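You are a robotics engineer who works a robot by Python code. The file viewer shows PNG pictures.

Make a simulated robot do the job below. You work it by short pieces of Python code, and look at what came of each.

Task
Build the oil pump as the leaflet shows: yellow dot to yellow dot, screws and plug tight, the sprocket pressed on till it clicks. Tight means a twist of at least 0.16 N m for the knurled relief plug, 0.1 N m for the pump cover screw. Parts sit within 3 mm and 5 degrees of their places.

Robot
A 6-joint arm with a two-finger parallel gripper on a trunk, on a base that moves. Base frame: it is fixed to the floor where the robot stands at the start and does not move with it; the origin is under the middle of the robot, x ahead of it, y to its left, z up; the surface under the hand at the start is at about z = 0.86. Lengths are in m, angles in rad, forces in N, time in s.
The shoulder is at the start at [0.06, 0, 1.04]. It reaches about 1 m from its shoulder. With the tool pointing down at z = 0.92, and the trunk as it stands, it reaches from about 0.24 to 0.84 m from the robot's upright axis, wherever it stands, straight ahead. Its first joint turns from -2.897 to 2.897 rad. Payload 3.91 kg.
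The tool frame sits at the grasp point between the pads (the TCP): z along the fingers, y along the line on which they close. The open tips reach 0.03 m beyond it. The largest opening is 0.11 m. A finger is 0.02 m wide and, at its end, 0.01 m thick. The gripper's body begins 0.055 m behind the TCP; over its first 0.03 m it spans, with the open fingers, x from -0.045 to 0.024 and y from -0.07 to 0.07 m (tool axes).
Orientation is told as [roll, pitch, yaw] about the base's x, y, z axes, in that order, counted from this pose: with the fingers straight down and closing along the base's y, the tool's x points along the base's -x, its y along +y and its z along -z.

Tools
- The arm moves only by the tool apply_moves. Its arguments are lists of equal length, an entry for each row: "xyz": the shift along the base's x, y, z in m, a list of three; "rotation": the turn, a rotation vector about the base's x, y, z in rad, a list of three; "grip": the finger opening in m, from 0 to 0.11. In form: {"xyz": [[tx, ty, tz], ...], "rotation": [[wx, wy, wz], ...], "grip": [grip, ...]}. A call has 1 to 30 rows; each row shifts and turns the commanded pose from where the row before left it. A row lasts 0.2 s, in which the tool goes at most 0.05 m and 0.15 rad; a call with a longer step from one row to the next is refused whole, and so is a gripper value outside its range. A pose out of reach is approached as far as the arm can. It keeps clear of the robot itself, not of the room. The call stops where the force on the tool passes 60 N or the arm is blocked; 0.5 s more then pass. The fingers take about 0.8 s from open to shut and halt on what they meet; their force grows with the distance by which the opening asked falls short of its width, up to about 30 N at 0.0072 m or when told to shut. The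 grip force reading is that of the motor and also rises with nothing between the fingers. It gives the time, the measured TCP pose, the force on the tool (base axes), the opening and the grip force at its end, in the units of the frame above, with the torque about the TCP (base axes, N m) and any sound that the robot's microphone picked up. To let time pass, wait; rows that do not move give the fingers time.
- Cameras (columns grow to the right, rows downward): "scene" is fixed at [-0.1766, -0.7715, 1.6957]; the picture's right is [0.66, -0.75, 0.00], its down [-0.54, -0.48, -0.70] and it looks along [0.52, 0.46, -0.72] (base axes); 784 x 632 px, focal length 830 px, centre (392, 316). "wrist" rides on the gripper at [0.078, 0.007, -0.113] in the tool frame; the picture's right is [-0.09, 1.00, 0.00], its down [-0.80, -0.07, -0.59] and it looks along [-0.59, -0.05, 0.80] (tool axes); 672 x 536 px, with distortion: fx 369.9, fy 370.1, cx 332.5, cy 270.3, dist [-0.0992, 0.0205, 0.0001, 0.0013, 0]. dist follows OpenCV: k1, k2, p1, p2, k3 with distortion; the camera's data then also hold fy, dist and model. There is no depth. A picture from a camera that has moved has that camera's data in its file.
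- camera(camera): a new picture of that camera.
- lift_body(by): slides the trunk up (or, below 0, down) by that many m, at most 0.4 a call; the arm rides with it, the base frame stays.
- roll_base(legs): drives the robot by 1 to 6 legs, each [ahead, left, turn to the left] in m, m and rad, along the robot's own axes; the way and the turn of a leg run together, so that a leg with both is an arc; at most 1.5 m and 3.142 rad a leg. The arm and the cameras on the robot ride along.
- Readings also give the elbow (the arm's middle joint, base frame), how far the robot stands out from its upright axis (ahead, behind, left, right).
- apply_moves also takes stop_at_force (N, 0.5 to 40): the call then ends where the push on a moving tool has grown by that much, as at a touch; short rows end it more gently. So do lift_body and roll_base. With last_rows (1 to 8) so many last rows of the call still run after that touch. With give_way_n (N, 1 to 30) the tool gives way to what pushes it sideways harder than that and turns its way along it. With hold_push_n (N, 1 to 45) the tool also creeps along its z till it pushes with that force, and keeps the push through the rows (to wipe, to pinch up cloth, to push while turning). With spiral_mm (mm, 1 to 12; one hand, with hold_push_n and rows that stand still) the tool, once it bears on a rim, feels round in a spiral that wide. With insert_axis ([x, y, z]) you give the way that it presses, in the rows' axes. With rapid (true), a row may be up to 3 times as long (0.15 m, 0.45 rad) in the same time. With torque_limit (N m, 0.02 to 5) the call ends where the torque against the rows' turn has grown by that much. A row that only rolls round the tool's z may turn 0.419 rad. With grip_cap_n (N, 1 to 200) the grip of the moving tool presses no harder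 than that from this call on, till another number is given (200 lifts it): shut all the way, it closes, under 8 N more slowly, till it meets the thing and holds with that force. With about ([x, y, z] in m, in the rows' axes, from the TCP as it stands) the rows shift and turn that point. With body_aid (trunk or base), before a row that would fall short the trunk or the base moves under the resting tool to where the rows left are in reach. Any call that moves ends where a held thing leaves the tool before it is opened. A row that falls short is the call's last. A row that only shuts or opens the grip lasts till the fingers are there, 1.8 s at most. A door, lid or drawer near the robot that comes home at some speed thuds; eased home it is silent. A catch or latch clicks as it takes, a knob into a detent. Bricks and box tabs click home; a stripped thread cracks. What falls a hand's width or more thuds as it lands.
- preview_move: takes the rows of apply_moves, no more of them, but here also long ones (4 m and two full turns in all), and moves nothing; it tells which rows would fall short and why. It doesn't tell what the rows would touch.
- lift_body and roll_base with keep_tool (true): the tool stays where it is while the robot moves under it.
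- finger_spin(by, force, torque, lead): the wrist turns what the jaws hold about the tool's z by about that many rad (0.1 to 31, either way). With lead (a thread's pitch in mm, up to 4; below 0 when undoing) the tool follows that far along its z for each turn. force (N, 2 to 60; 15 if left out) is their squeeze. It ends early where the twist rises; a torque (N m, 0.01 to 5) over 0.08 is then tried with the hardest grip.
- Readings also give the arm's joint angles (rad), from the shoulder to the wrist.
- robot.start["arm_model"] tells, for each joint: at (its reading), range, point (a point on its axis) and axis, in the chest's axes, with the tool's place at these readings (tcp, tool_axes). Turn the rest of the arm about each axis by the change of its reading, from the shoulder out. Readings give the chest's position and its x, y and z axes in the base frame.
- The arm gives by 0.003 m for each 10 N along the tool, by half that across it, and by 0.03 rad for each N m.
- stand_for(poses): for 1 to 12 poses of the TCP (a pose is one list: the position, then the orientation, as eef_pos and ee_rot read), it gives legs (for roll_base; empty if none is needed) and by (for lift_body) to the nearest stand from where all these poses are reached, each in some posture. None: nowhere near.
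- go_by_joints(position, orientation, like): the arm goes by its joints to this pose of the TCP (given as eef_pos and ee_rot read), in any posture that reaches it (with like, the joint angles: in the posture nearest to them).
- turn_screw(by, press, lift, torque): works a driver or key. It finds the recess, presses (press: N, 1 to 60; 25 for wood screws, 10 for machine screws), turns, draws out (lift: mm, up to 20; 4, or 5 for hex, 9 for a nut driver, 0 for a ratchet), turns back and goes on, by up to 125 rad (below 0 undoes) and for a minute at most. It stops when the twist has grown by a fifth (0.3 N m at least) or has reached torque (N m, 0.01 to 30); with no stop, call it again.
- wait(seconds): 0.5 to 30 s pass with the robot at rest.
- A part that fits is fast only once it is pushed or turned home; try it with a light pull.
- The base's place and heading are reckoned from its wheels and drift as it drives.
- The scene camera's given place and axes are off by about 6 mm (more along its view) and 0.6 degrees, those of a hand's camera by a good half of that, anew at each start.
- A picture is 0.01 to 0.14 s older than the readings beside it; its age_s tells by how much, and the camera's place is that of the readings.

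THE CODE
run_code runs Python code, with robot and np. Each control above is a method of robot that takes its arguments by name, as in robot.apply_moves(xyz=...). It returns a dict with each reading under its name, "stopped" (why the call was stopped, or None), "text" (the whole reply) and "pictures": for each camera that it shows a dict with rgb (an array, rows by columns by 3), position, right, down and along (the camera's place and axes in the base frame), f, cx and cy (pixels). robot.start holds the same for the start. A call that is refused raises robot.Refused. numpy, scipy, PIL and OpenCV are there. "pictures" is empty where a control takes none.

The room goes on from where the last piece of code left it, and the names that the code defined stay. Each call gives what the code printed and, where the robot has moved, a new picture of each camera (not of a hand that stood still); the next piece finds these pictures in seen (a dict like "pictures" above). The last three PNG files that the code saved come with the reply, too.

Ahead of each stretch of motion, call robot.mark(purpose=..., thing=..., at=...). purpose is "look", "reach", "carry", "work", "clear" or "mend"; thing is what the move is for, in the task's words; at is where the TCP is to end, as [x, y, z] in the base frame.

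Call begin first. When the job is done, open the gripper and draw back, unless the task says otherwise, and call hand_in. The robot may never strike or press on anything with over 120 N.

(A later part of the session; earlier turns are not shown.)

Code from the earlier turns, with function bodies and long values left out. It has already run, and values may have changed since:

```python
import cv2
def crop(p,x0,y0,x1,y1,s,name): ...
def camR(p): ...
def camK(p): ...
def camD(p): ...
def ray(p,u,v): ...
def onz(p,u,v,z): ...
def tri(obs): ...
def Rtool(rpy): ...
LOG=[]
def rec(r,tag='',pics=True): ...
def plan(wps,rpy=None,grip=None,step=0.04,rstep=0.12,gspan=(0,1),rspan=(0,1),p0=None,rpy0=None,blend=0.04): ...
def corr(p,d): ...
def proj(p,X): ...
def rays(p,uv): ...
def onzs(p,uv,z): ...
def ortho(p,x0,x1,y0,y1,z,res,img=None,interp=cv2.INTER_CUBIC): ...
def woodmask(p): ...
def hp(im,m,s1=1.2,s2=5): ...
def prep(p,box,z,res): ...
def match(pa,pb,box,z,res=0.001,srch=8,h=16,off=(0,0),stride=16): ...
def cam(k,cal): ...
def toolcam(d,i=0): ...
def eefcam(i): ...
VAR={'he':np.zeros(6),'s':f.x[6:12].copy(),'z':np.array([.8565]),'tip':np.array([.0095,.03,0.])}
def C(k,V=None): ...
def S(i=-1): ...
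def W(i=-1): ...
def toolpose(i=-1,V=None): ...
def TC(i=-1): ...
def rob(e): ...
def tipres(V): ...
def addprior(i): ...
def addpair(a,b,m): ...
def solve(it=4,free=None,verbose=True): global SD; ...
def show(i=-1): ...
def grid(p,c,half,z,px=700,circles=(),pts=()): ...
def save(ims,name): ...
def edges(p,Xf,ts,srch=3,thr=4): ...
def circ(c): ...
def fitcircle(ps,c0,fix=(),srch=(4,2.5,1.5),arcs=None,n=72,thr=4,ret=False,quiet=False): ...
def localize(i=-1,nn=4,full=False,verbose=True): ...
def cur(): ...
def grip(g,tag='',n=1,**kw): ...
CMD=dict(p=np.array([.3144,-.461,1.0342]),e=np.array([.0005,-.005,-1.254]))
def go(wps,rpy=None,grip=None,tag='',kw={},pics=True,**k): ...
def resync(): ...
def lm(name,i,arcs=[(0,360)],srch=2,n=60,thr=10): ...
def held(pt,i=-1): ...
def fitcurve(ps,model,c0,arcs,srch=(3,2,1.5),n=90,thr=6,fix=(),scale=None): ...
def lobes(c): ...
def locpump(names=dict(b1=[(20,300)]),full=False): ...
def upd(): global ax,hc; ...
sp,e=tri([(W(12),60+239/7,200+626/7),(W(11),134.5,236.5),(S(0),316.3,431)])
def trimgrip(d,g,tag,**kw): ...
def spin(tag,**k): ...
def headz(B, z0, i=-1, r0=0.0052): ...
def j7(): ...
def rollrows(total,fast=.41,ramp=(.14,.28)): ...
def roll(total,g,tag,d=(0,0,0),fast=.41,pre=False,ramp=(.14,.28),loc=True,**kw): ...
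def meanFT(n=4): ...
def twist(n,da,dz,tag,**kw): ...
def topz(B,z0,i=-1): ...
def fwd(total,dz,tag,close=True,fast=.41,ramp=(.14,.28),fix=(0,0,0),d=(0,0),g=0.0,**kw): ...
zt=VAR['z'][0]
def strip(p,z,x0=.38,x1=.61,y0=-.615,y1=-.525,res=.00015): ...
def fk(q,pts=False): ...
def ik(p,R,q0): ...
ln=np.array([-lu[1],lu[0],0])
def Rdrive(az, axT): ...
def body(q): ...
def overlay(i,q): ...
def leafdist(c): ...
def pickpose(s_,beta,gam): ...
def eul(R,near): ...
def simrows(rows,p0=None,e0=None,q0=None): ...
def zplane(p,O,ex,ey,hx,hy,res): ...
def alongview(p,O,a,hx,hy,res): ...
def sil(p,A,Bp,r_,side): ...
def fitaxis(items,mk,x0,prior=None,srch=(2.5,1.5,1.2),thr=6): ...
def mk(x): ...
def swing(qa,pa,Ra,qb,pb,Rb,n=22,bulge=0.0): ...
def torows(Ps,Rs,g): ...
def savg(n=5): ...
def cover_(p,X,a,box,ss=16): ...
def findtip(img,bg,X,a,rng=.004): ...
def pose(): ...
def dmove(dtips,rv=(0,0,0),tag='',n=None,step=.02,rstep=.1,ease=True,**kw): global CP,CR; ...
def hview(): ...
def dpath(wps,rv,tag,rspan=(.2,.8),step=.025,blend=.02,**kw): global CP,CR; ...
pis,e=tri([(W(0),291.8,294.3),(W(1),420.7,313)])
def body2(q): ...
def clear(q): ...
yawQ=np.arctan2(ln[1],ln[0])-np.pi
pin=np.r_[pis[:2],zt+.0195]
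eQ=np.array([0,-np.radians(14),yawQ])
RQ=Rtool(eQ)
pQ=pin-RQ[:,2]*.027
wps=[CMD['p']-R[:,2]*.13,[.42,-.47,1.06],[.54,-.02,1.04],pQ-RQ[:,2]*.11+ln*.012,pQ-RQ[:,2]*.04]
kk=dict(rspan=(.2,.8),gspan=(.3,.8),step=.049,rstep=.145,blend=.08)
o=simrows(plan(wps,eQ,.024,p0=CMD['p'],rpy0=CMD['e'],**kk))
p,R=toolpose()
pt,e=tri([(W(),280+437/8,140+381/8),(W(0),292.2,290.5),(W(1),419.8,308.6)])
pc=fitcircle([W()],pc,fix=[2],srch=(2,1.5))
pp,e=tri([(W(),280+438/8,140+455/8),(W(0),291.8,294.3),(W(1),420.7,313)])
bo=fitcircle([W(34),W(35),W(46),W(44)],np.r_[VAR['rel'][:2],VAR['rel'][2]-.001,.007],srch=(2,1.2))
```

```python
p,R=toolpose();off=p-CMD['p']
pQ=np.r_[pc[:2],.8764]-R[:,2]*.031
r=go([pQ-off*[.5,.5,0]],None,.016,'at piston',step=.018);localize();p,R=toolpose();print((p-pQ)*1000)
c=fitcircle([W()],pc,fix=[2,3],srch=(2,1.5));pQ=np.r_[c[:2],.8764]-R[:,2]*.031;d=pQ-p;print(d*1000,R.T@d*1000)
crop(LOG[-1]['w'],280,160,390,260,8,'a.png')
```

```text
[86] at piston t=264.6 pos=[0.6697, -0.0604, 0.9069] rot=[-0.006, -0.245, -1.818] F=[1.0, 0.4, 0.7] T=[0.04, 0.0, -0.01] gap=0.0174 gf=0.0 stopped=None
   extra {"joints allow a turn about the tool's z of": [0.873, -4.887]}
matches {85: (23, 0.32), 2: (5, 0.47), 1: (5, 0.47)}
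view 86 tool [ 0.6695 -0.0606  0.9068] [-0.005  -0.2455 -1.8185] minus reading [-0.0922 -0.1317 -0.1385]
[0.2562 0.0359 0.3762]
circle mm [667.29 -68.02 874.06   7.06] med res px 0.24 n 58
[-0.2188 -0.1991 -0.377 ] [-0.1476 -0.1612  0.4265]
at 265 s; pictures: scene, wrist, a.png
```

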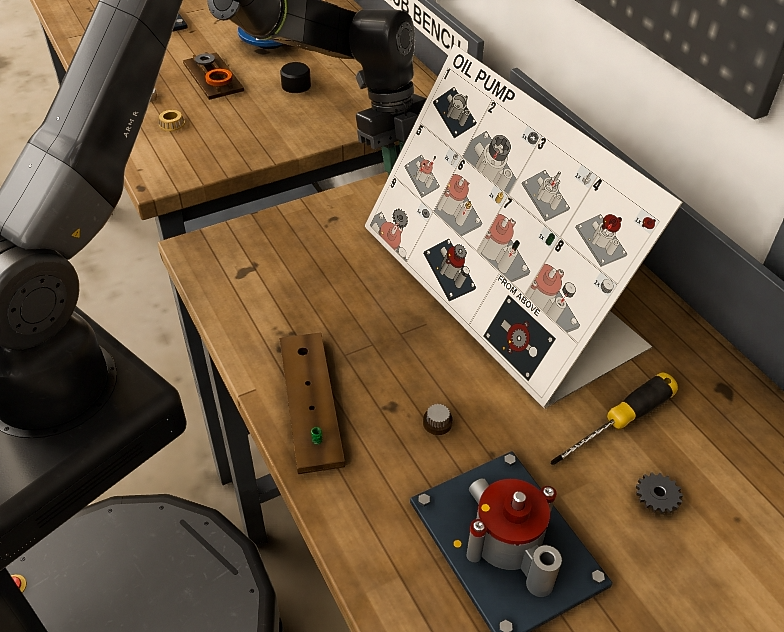

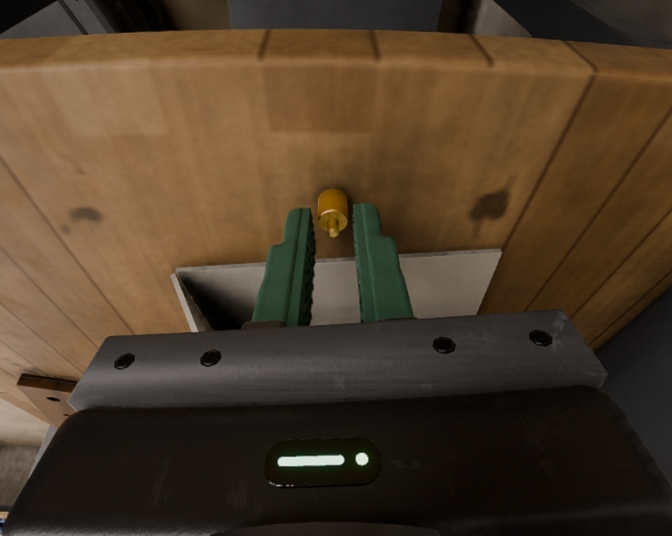

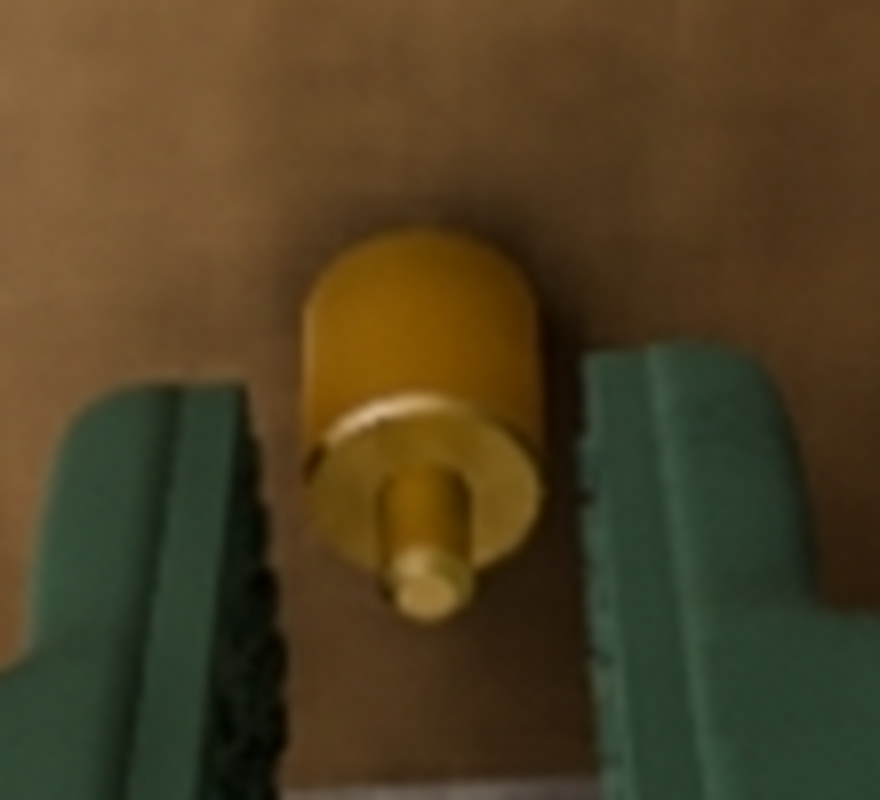

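```python
r=grip(0.0,'piston gripped');LOG[-1]['nomatch']=True;localize(verbose=False);p,R=toolpose();iQ=len(LOG)-1
cb_=fitcircle([W()],np.r_[pc[:2],zt+.0005,.007],fix=[2,3],srch=(2,1.5),arcs=[[(0,150)]])
ct_=fitcircle([W()],pc,fix=[2,3],srch=(2,1.5),arcs=[[(50,100)]])
qbT=R.T@(np.r_[cb_[:2],zt]-p);qaT=R.T@[0,0,-1.];print(qbT,qaT)
save([cv2.resize(LOG[i]['w']['rgb'][170:260,293:373],None,fx=9,fy=9,interpolation=cv2.INTER_CUBIC) for i in (-2,-1)],'a.png')
```

```text
[87] piston gripped t=265.5 pos=[0.6693, -0.0601, 0.907] rot=[-0.006, -0.246, -1.818] F=[-1.4, 0.4, 2.1] T=[-0.04, 0.0, -0.02] gap=0.0039 gf=30.0 stopped=None
   extra {'mean force': [-0.05, -0.07, 0.58], "joints allow a turn about the tool's z of": [0.873, -4.887]}
view 87 tool [ 0.6692 -0.0603  0.907 ] [-0.0053 -0.2468 -1.8188] minus reading [ 0.0349 -0.1073 -0.1362]
circle mm [666.73 -68.79 859.67   7.  ] med res px 0.11 n 30
circle mm [666.88 -68.87 874.06   7.06] med res px 0.10 n 6
[ 0.0031 -0.0001  0.0485] [0.2443 0.0052 0.9697]
at 266 s; pictures: scene, wrist, a.png
```

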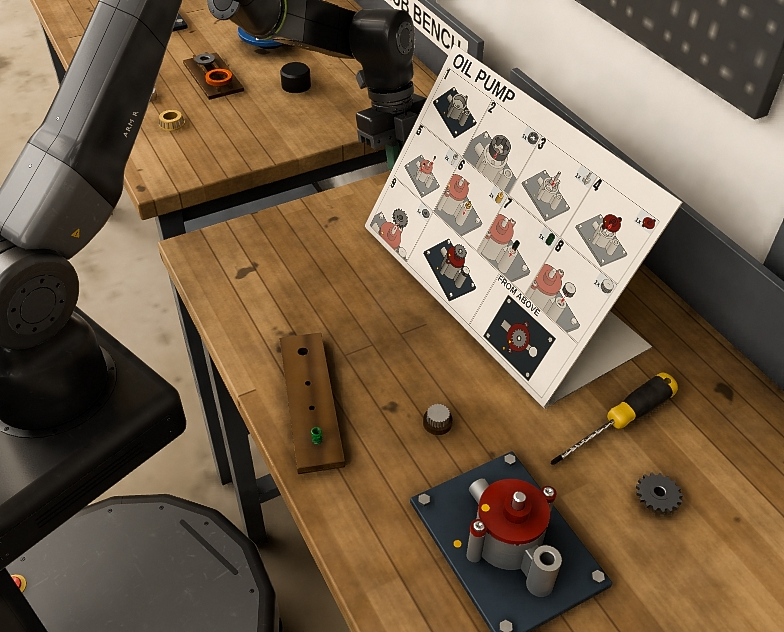

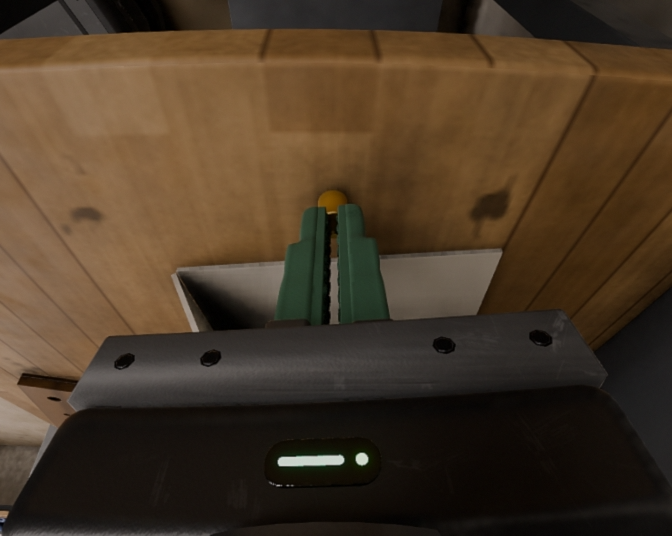

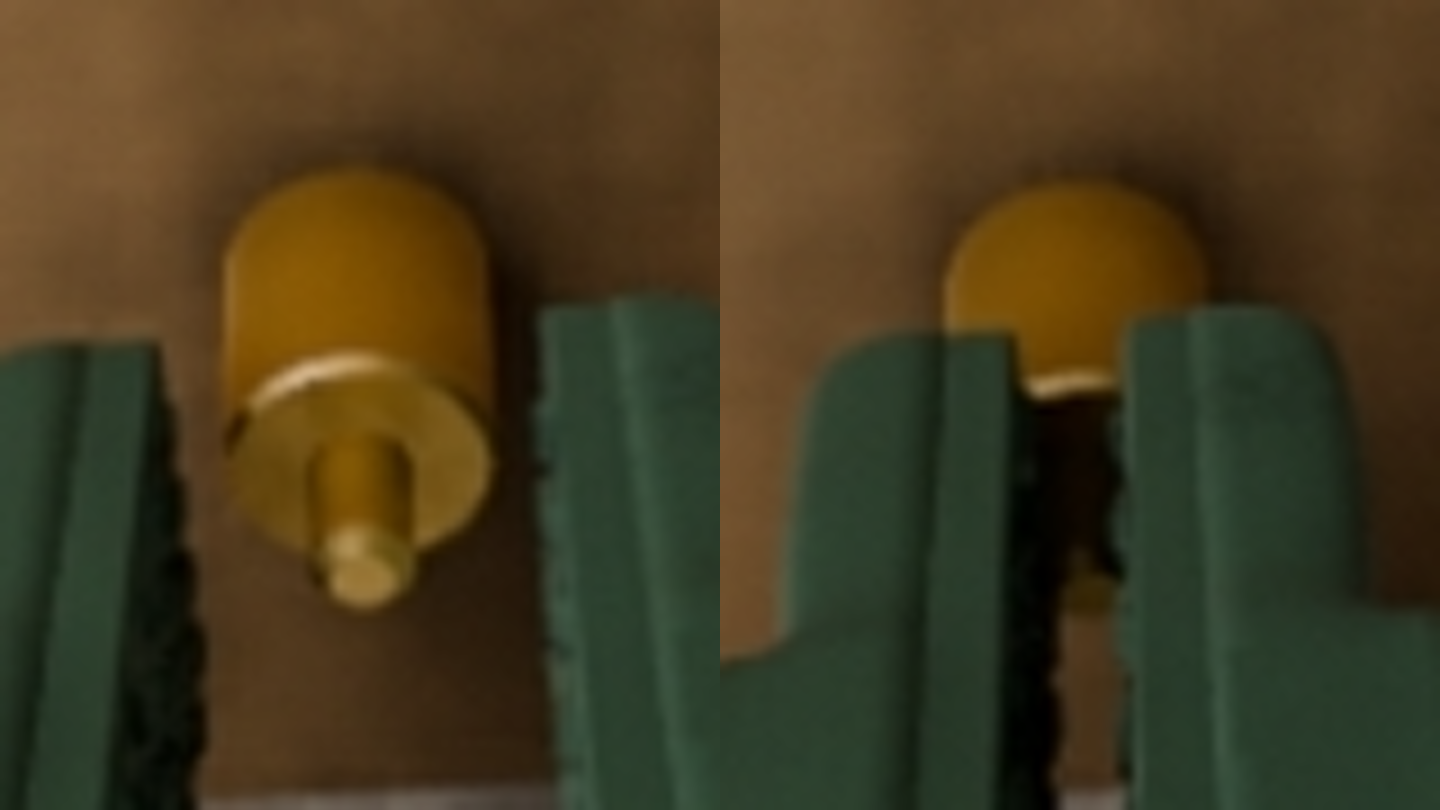

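```python
REL=VAR['rel'][:3].copy()
eR=np.array([-.003,-.246,-2.2]);RR=Rtool(eR);pR=REL+[0,0,.007]-RR@qbT
robot.mark(purpose='carry',thing='relief piston',at=(pR-[0,0,.02]).tolist())
c=CMD['p']
wps=[c-R[:,2]*.12+ln*.006,[.54,-.02,1.04],[.36,-.34,1.05],[pR[0],pR[1],1.06],pR];kk=dict(rspan=(.3,.85),step=.042,blend=.06)
o=simrows(plan(wps,eR,None,p0=CMD['p'],rpy0=CMD['e'],**kk));print([round(x[3]*1000) for x in o]);print(np.array([x[0]+x[1]@qbT for x in o[-7:]]))
assert min(x[3] for x in o)>.012
r=go(wps,eR,None,'piston over bore',**kk);locpump({});p,R=toolpose()
X=held(qbT);print((X-REL)*1000,R@qaT)
c=fitcircle([W(),S()],np.r_[X+[0,0,.0005],.007],fix=[3],srch=(2,1.5),arcs=[[(-20,130)],[(125,275)]]);print((c[:3]-REL)*1000)
save([grid(p_,REL,.02,c[2],700,[c[[0,1,3]]]) for p_ in (W(),S())],'a.png')
save([cv2.resize(LOG[i]['w']['rgb'][170:260,293:373],None,fx=7,fy=7,interpolation=cv2.INTER_CUBIC) for i in (-2,-1)],'b.png')
```

```text
rows 25 min clear mm 16 max ik err 0.0000 end q [ 1.0927  0.8764  0.      1.1066 -0.2539  1.0638  1.2209]
[16, 24, 41, 59, 58, 71, 84, 95, 105, 115, 124, 134, 144, 154, 163, 171, 176, 181, 188, 203, 214, 219, 214, 199, 191]
[[ 0.3044 -0.4818  1.0071]
 [ 0.2899 -0.5197  1.0085]
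 [ 0.2754 -0.5575  1.0098]
 [ 0.2612 -0.5953  1.0073]
 [ 0.2515 -0.6212  0.9808]
 [ 0.2512 -0.622   0.9484]
 [ 0.2512 -0.622   0.9322]]
[88] piston over bore t=271.7 pos=[0.2567, -0.6167, 0.9819] rot=[-0.007, -0.242, -2.202] F=[-0.7, -0.8, -0.4] T=[-0.02, 0.01, 0.01] gap=0.0038 gf=30.0 stopped=None
   extra {"joints allow a turn about the tool's z of": [1.745, -4.189]}
view 88 tool [ 0.2572 -0.6158  0.9814] [-0.0086 -0.2435 -2.2   ] minus reading [ 0.4676  0.6667 -0.889 ]
view 88 tool [ 0.2572 -0.6158  0.9814] [-0.0086 -0.2435 -2.2   ] minus reading [ 0.4676  0.6667 -0.889 ]
[ 0.5158 -0.6052  8.4156] [-0.0006  0.0045 -1.    ]
circle mm [ 251.91 -622.26  934.32    7.  ] med res px 0.14 n 56
[ 0.7201 -0.2426  9.164 ]
at 272 s; pictures: scene, wrist, a.png, b.png
```

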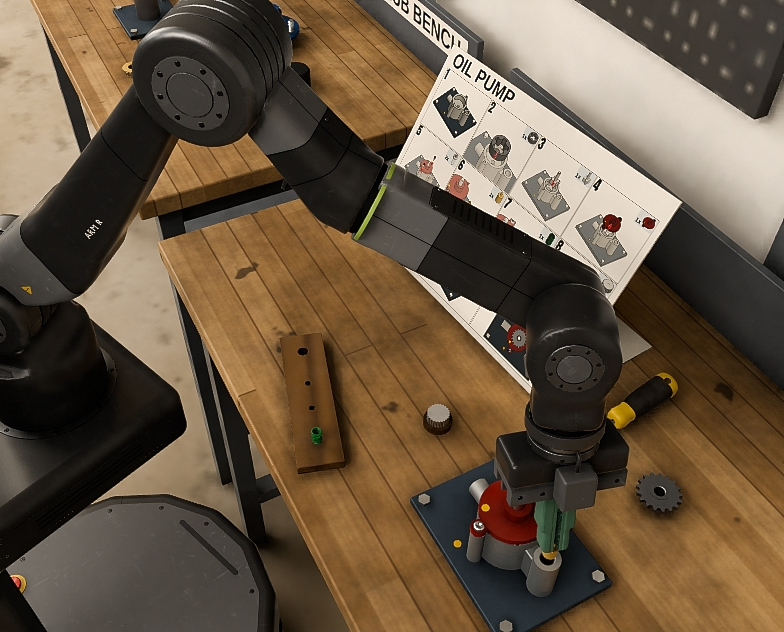

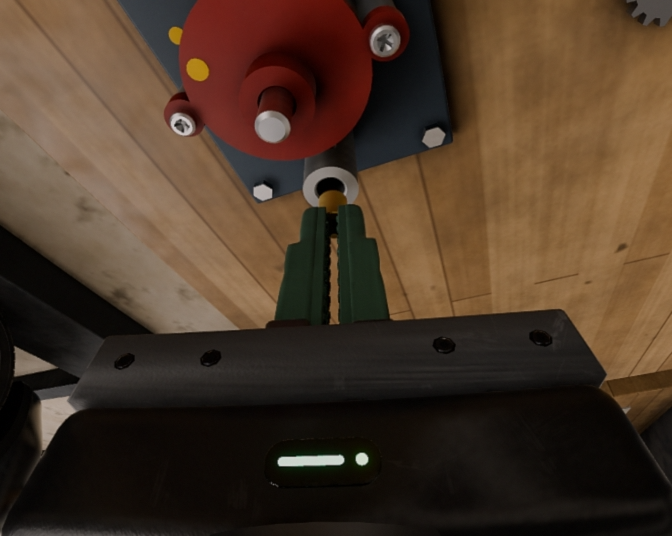

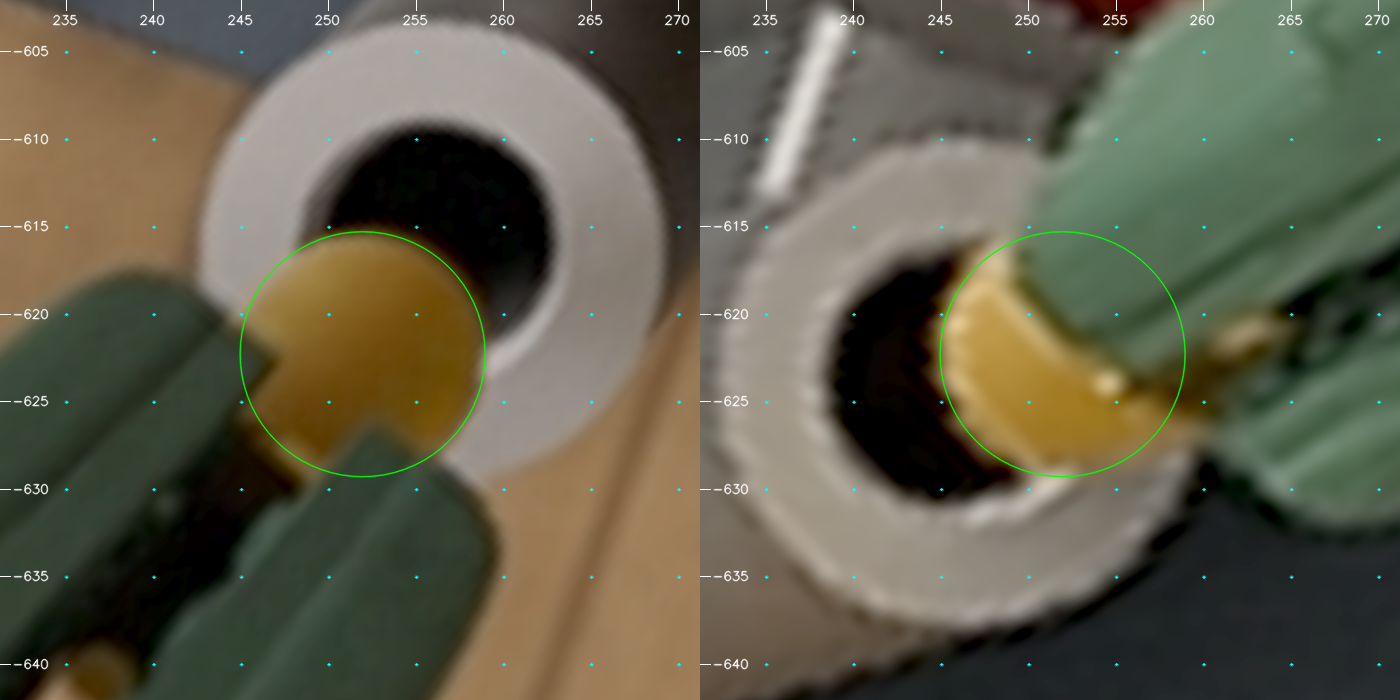

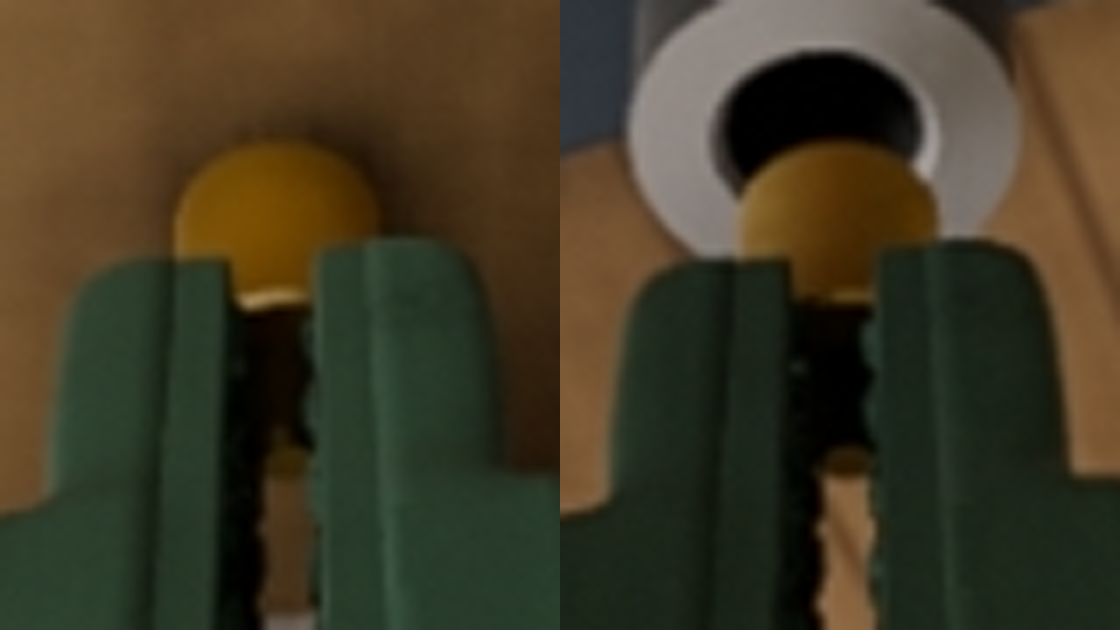

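```python
lm('rel',-1,[(-60,170)]);solve(4,free=[len(LOG)-1]);p,R=toolpose()
c=fitcircle([W(),S()],c,fix=[3],srch=(1.5,1.5),arcs=[[(-20,130)],[(125,275)]]);qbT=R.T@(c[:3]-[0,0,.0006]-p);err=held(qbT)-REL;print(err*1000)
r=go([CMD['p']-err*[.7,.7,1]+[0,0,.0012]],None,None,'piston at bore',step=.004);locpump(dict(rel=[(-40,150)]));err=held(qbT)-REL;print(err*1000)
if np.hypot(*err[:2])<.0008:
    a=CMD['p']+[-err[0]*.7,-err[1]*.7,-.0005]
    r=go([a,a+[0,0,-err[2]-.0128]],None,None,'piston in',step=.002,blend=.0005,kw=dict(stop_at_force=4));locpump(dict(rel=[(0,110)]));print((held(qbT)-REL)*1000)
save([cv2.resize(LOG[-1]['w']['rgb'][170:260,293:373],None,fx=8,fy=8,interpolation=cv2.INTER_CUBIC),cv2.resize(LOG[-1]['s']['rgb'][525:585,520:580],None,fx=12,fy=12,interpolation=cv2.INTER_CUBIC)],'b.png')
```

```text
circle mm [ 251.92 -622.28  934.33    7.  ] med res px 0.14 n 56
[ 0.7308 -0.2648  8.5724]
[89] piston at bore t=272.4 pos=[0.2575, -0.6147, 0.9728] rot=[-0.007, -0.242, -2.202] F=[-0.2, 0.5, -0.2] T=[0.0, -0.02, 0.0] gap=0.0038 gf=29.7 stopped=None
   extra {"joints allow a turn about the tool's z of": [1.745, -4.189]}
view 89 tool [ 0.257  -0.6144  0.9728] [-0.0093 -0.2427 -2.2007] minus reading [-0.1043  0.2253 -0.0272]
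view 89 tool [ 0.257  -0.6144  0.9728] [-0.0096 -0.2427 -2.2007] minus reading [-0.0712  0.1819 -0.0141]
[0.5151 1.2602 0.0087]
at 272 s; pictures: scene, wrist, b.png
```

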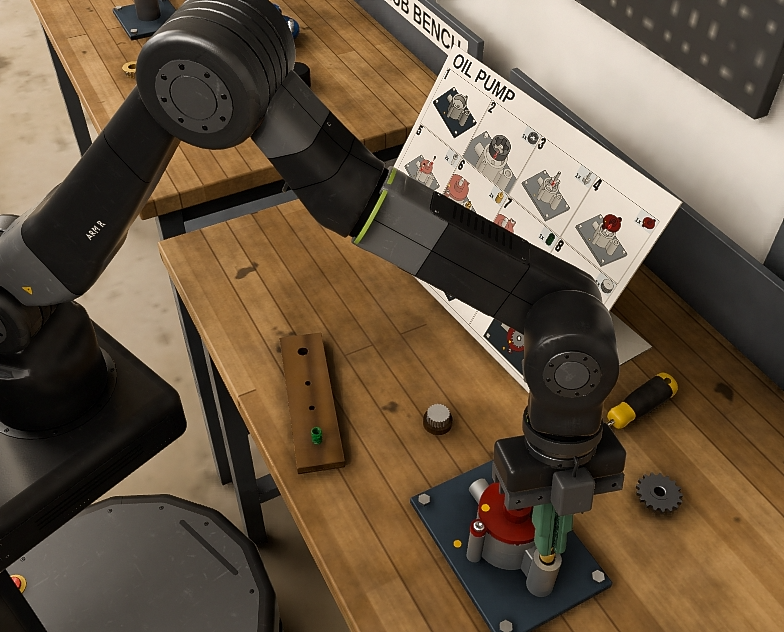

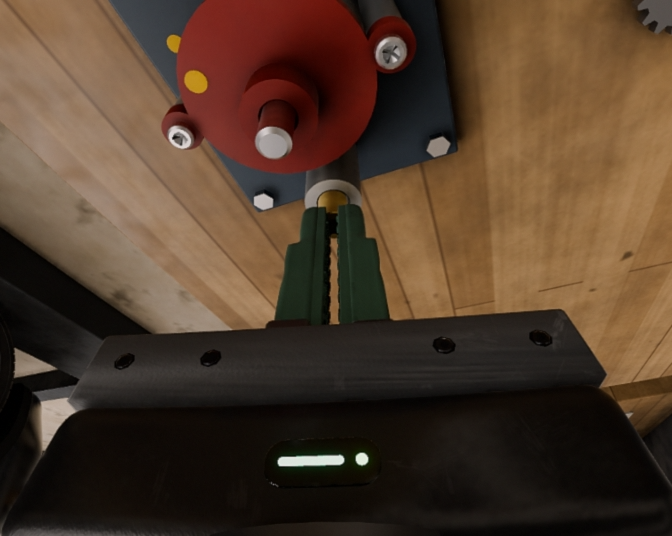

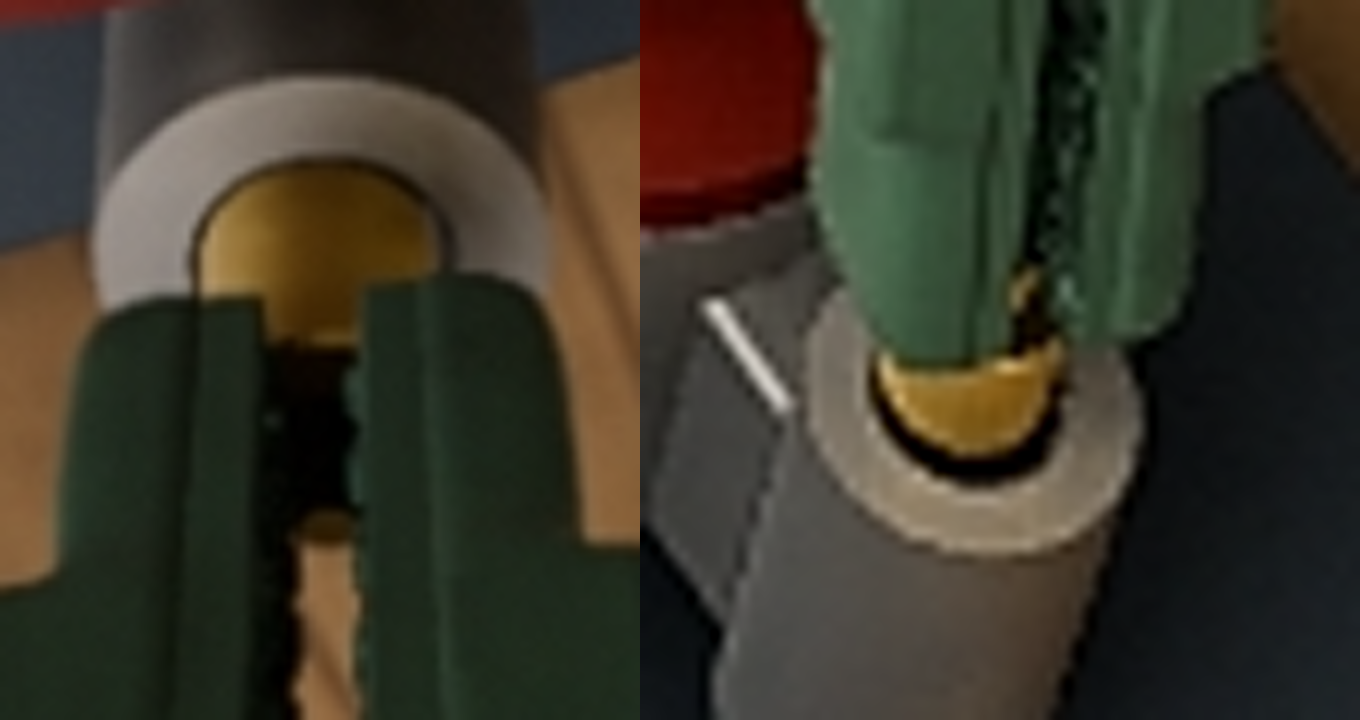

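```python
a=CMD['p']+[-.00045,-.0011,0]
r=go([a,a+[0,0,-.013]],None,None,'piston in',step=.002,blend=.0003,kw=dict(stop_at_force=4));locpump(dict(rel=[(0,110)]));print((held(qbT)-REL)*1000)
save([cv2.resize(LOG[-1]['w']['rgb'][170:260,293:373],None,fx=8,fy=8,interpolation=cv2.INTER_CUBIC),cv2.resize(LOG[-1]['s']['rgb'][525:585,520:580],None,fx=12,fy=12,interpolation=cv2.INTER_CUBIC)],'b.png')
```

```text
[90] piston in t=274.4 pos=[0.2554, -0.6157, 0.959] rot=[-0.007, -0.242, -2.202] F=[0.6, 0.1, -0.3] T=[0.01, 0.0, -0.03] gap=0.0038 gf=29.8 stopped=None
   extra {"joints allow a turn about the tool's z of": [1.745, -4.189]}
view 90 tool [ 0.2563 -0.6156  0.9602] [-0.0077 -0.2435 -2.2002] minus reading [ 0.5436 -0.1828  0.5386]
view 90 tool [ 0.2563 -0.6157  0.9603] [-0.0081 -0.2432 -2.2   ] minus reading [ 0.5361 -0.2692  0.5854]
[ -0.1687  -0.0638 -12.5471]
at 274 s; pictures: scene, wrist, b.png
```

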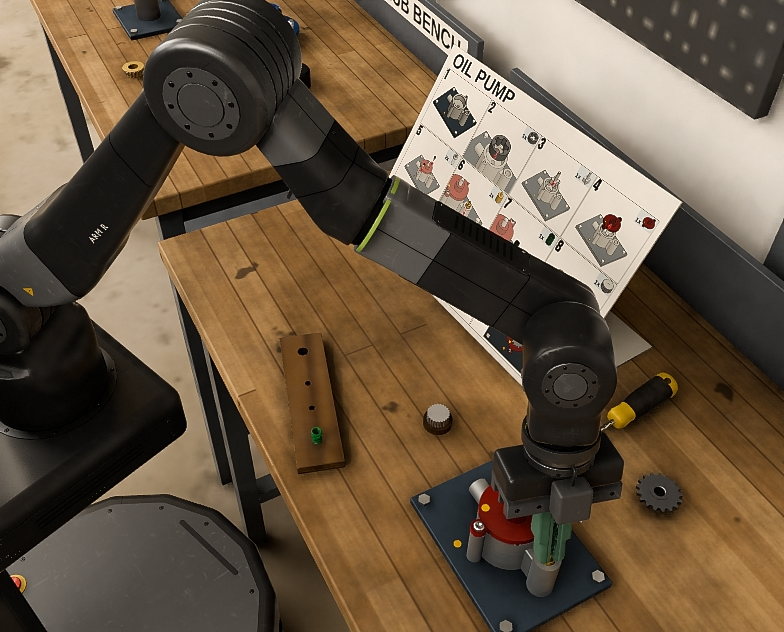

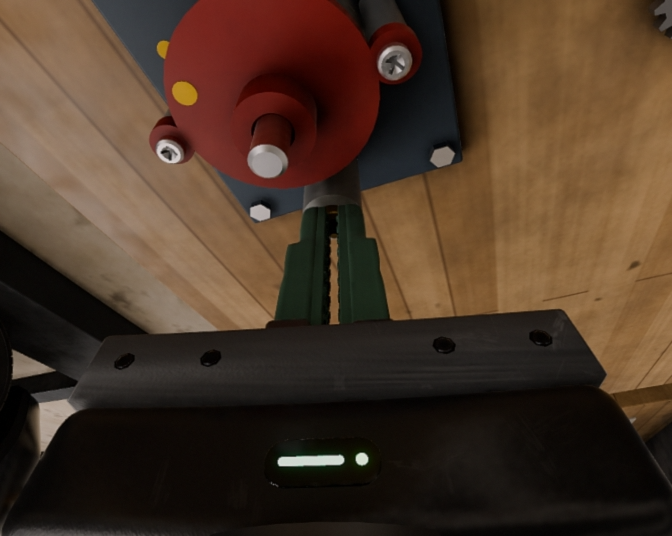

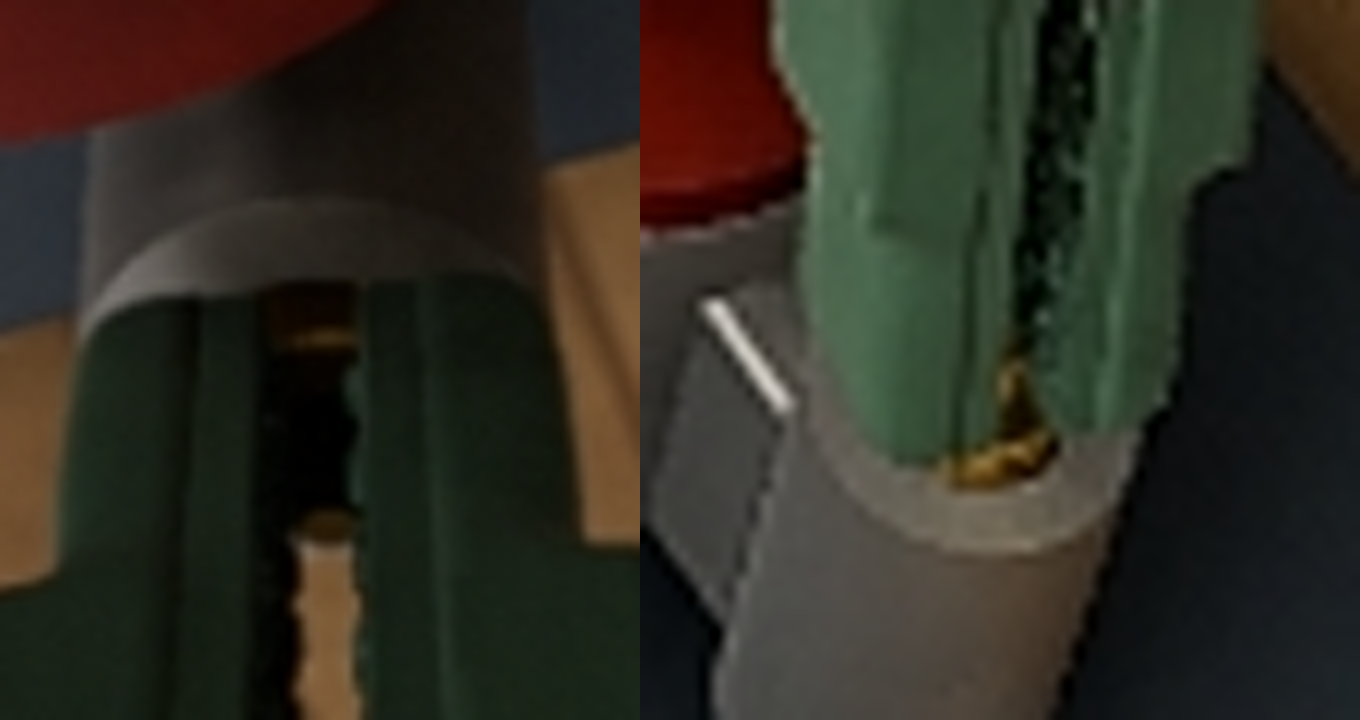

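```python
robot.mark(purpose='clear',thing='relief piston',at=CMD['p'].tolist())
r=grip(0.02,'piston released',n=2);LOG[-1]['nomatch']=True
save([cv2.resize(LOG[-1]['w']['rgb'][170:260,293:373],None,fx=8,fy=8,interpolation=cv2.INTER_CUBIC),cv2.resize(LOG[-1]['s']['rgb'][525:585,520:580],None,fx=12,fy=12,interpolation=cv2.INTER_CUBIC)],'b.png')
spc=fitcircle([W(12),W(29),W(41),W(43),W(5)],np.r_[sp[:2]+[0,.0003],sp[2]+.0003,.0042],srch=(2,1.5))
save([grid(W(i),spc,.015,spc[2],380,[spc[[0,1,3]],np.r_[spc[:2],.0057]]) for i in (12,29,41,43)],'a.png')
```

```text
[91] piston released t=275.4 pos=[0.2558, -0.616, 0.9613] rot=[-0.009, -0.242, -2.202] F=[0.7, 0.1, 0.3] T=[0.01, 0.02, -0.03] gap=0.0197 gf=0.1 stopped=None
   extra {'mean force': [0.05, 0.0, -0.25], "joints allow a turn about the tool's z of": [1.745, -4.189]}
circle mm [ 222.76 -320.32  891.43    4.29] med res px 0.28 n 307
at 275 s; pictures: scene, wrist, b.png, a.png
```

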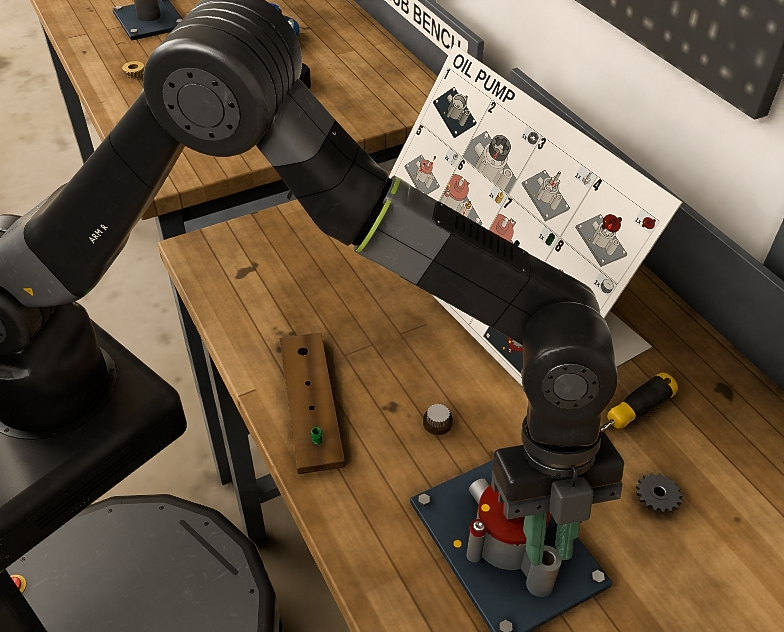

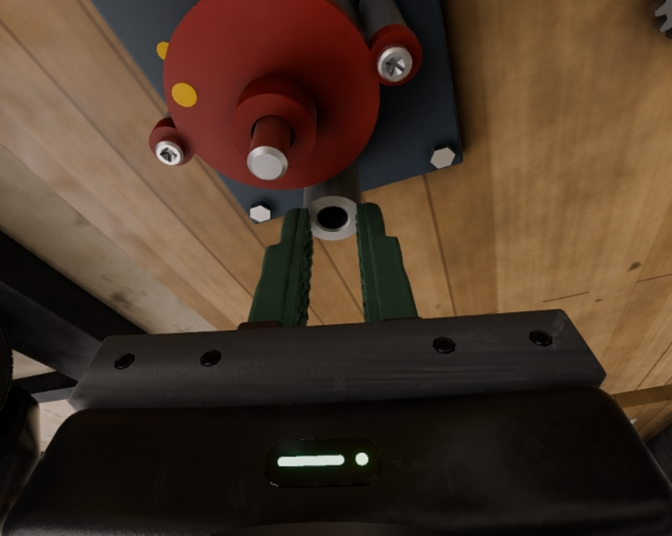

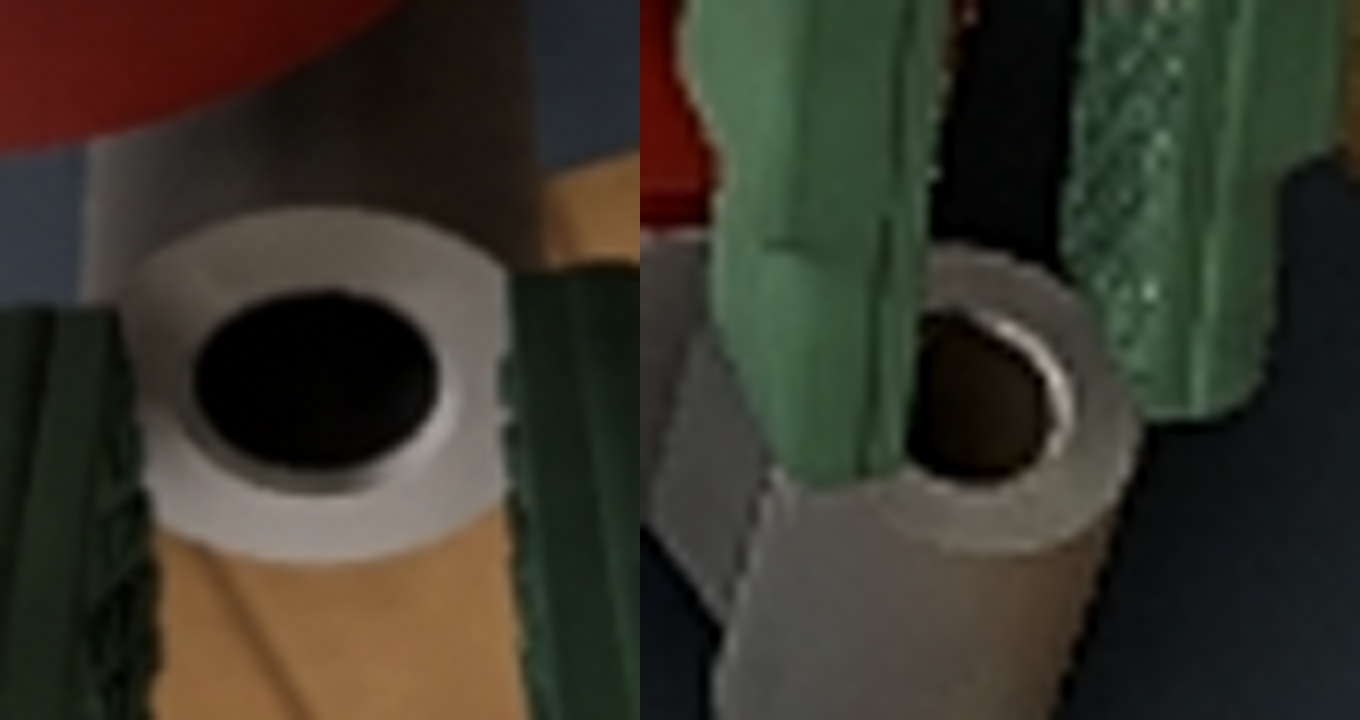

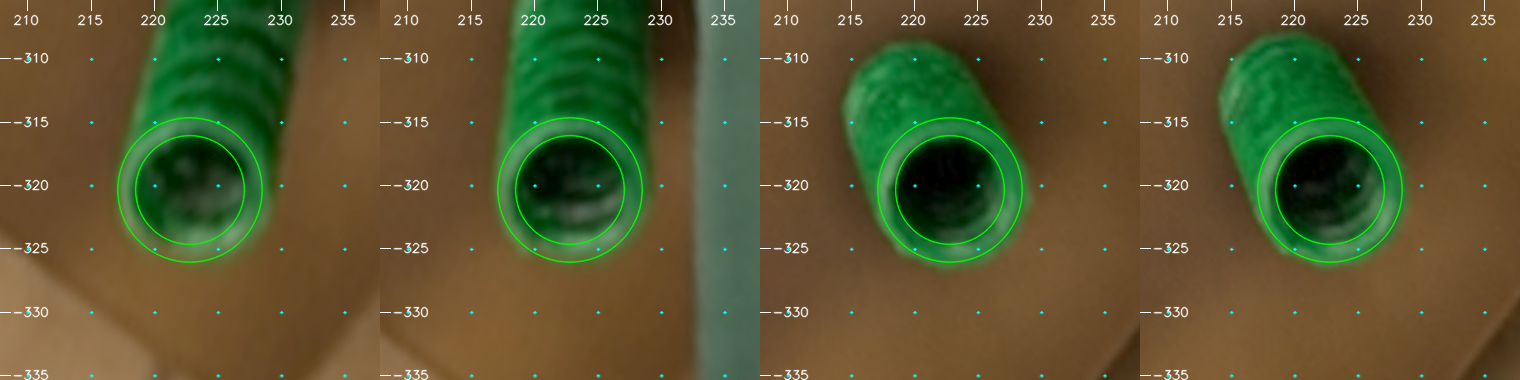

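```python
robot.mark(purpose='reach',thing='relief spring',at=[spc[0],spc[1],0.9155])
c=CMD['p']
r=go([[c[0],c[1],1.04],[spc[0],spc[1]-.02,1.02],[spc[0],spc[1],.935]],[0,0,-1.9],.022,'above spring',rspan=(.1,.8),step=.042,blend=.045)
localize();p,R=toolpose()
c=fitcircle([W()],spc,fix=[2],srch=(2,1.5));print((c[:3]-p)*1000)
r=go([CMD['p']+np.r_[(c[:2]-p[:2])*.8,.9155-p[2]]],None,None,'at spring',step=.012);localize(verbose=False);p,R=toolpose()
c=fitcircle([W()],spc,fix=[2],srch=(2,1.5));print(R.T@(c[:3]-p)*1000)
crop(LOG[-1]['w'],280,160,390,260,8,'a.png')
```

```text
[92] above spring t=278.3 pos=[0.2248, -0.322, 0.9353] rot=[-0.003, 0.004, -1.897] F=[-0.2, 0.2, 1.0] T=[-0.01, 0.05, 0.0] gap=0.0224 gf=0.2 stopped=None
   extra {"joints allow a turn about the tool's z of": [1.92, -4.014]}
matches {'s': (20, 0.12), 27: (5, 0.1), 41: (13, 0.28), 42: (11, 0.19)}
view 92 tool [ 0.2241 -0.3219  0.9348] [-0.0032  0.0025 -1.8981] minus reading [-0.0972 -0.0729 -0.0205]
circle mm [ 222.99 -320.67  891.43    4.72] med res px 0.17 n 59
[ -1.1547   1.2693 -43.3348]
[93] at spring t=279.0 pos=[0.2232, -0.3191, 0.9157] rot=[-0.005, 0.004, -1.897] F=[0.6, 0.8, 0.4] T=[0.02, 0.02, 0.01] gap=0.0224 gf=0.0 stopped=None
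   extra {"joints allow a turn about the tool's z of": [1.92, -4.014]}
view 93 tool [ 0.2225 -0.3195  0.9162] [-0.0045  0.0033 -1.8981] minus reading [-0.436  -0.2286  0.0852]
circle mm [ 223.3  -319.95  891.43    4.26] med res px 0.23 n 55
[-0.23    0.9611 24.7686]
at 279 s; pictures: scene, wrist, a.png
```

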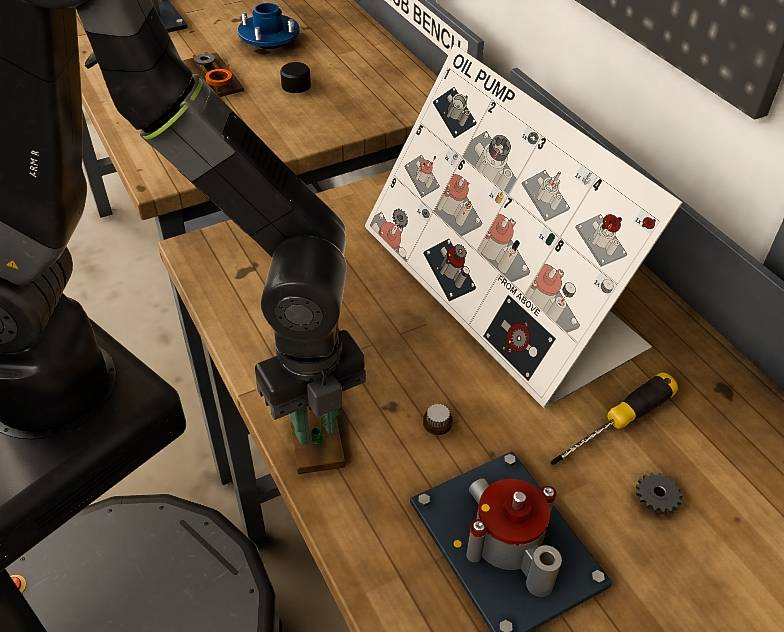

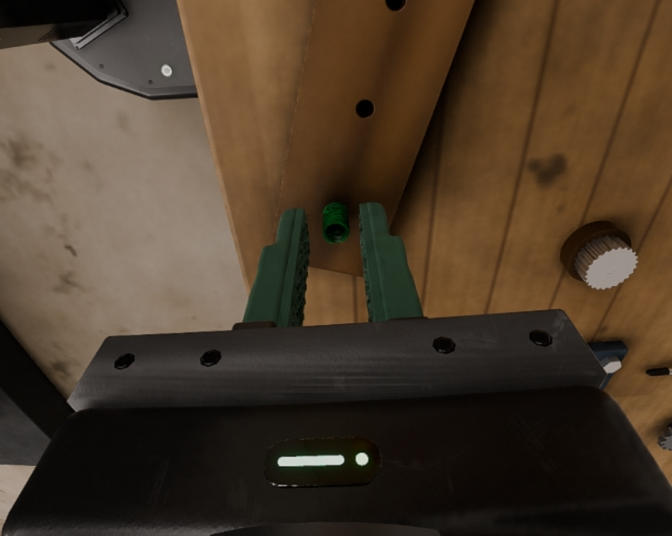

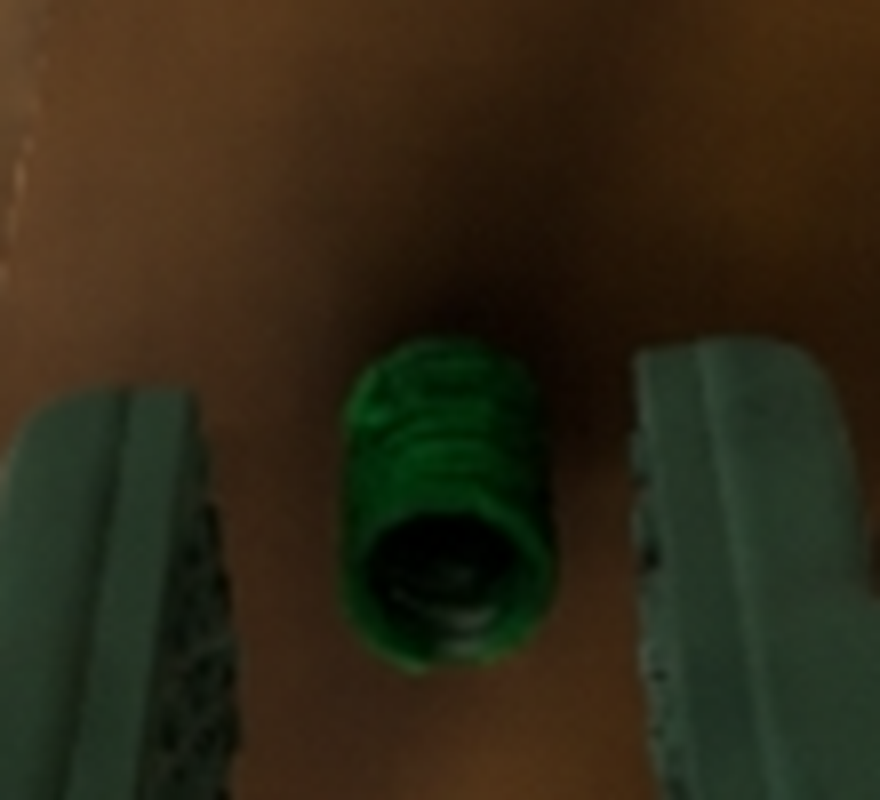

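```python
r=trimgrip([.0005,-.0003,-.0007],0.006,'spring gripped');localize(verbose=False);p,R=toolpose()
c=fitcircle([W()],spc,fix=[2],srch=(2,1.5));spT=R.T@(c[:3]-p);print(spT*1000)
im0=cv2.resize(LOG[-1]['w']['rgb'][170:260,293:373],None,fx=7,fy=7,interpolation=cv2.INTER_CUBIC)
assert .009<r['finger_gap']<.0135
sbT=np.r_[spT[0],0,p[2]-.8712]
robot.mark(purpose='carry',thing='relief spring',at=[REL[0],REL[1],.958])
c=CMD['p']
r=go([[c[0],c[1],1.035],[REL[0],REL[1],1.05],[REL[0],REL[1],REL[2]+sbT[2]+.012]],[0,0,-2.3],None,'spring over bore',rspan=(.2,.85),step=.04,blend=.05)
locpump({});print((held(sbT)-REL)*1000)
save([im0,cv2.resize(LOG[-1]['w']['rgb'][170:260,293:373],None,fx=7,fy=7,interpolation=cv2.INTER_CUBIC),cv2.resize(LOG[-1]['s']['rgb'][525:585,528:575],None,fx=10.5,fy=10.5,interpolation=cv2.INTER_CUBIC)],'a.png')
X=held(sbT);save([grid(p_,REL,.02,X[2]+.0007,600,[np.r_[X[:2],.0058]]) for p_ in (W(),S())],'b.png')
```

```text
[94] spring gripped t=280.3 pos=[0.2236, -0.3204, 0.9147] rot=[-0.005, 0.006, -1.897] F=[0.1, -0.5, -0.6] T=[-0.03, 0.01, -0.03] gap=0.0113 gf=19.9 stopped=None
   extra {"joints allow a turn about the tool's z of": [1.92, -4.014]}
view 94 tool [ 0.2223 -0.3203  0.9151] [-0.0037  0.0051 -1.8973] minus reading [-0.8901  0.0996 -0.109 ]
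circle mm [ 223.02 -319.67  891.43    4.09] med res px 0.15 n 35
[ 0.7342  0.5472 23.6637]
[95] spring over bore t=283.6 pos=[0.2491, -0.6234, 0.9808] rot=[-0.009, 0.007, -2.299] F=[-0.1, 0.5, 0.1] T=[0.01, 0.01, -0.01] gap=0.0113 gf=19.9 stopped=None
   extra {"joints allow a turn about the tool's z of": [1.745, -4.014]}
view 95 tool [ 0.249  -0.6225  0.9806] [-0.0077  0.0068 -2.2978] minus reading [-0.3171 -0.1147  0.1683]
view 95 tool [ 0.249  -0.6225  0.9806] [-0.0077  0.0068 -2.2978] minus reading [-0.3171 -0.1147  0.1683]
[-1.7238  0.5599 11.5775]
at 284 s; pictures: scene, wrist, a.png, b.png
```

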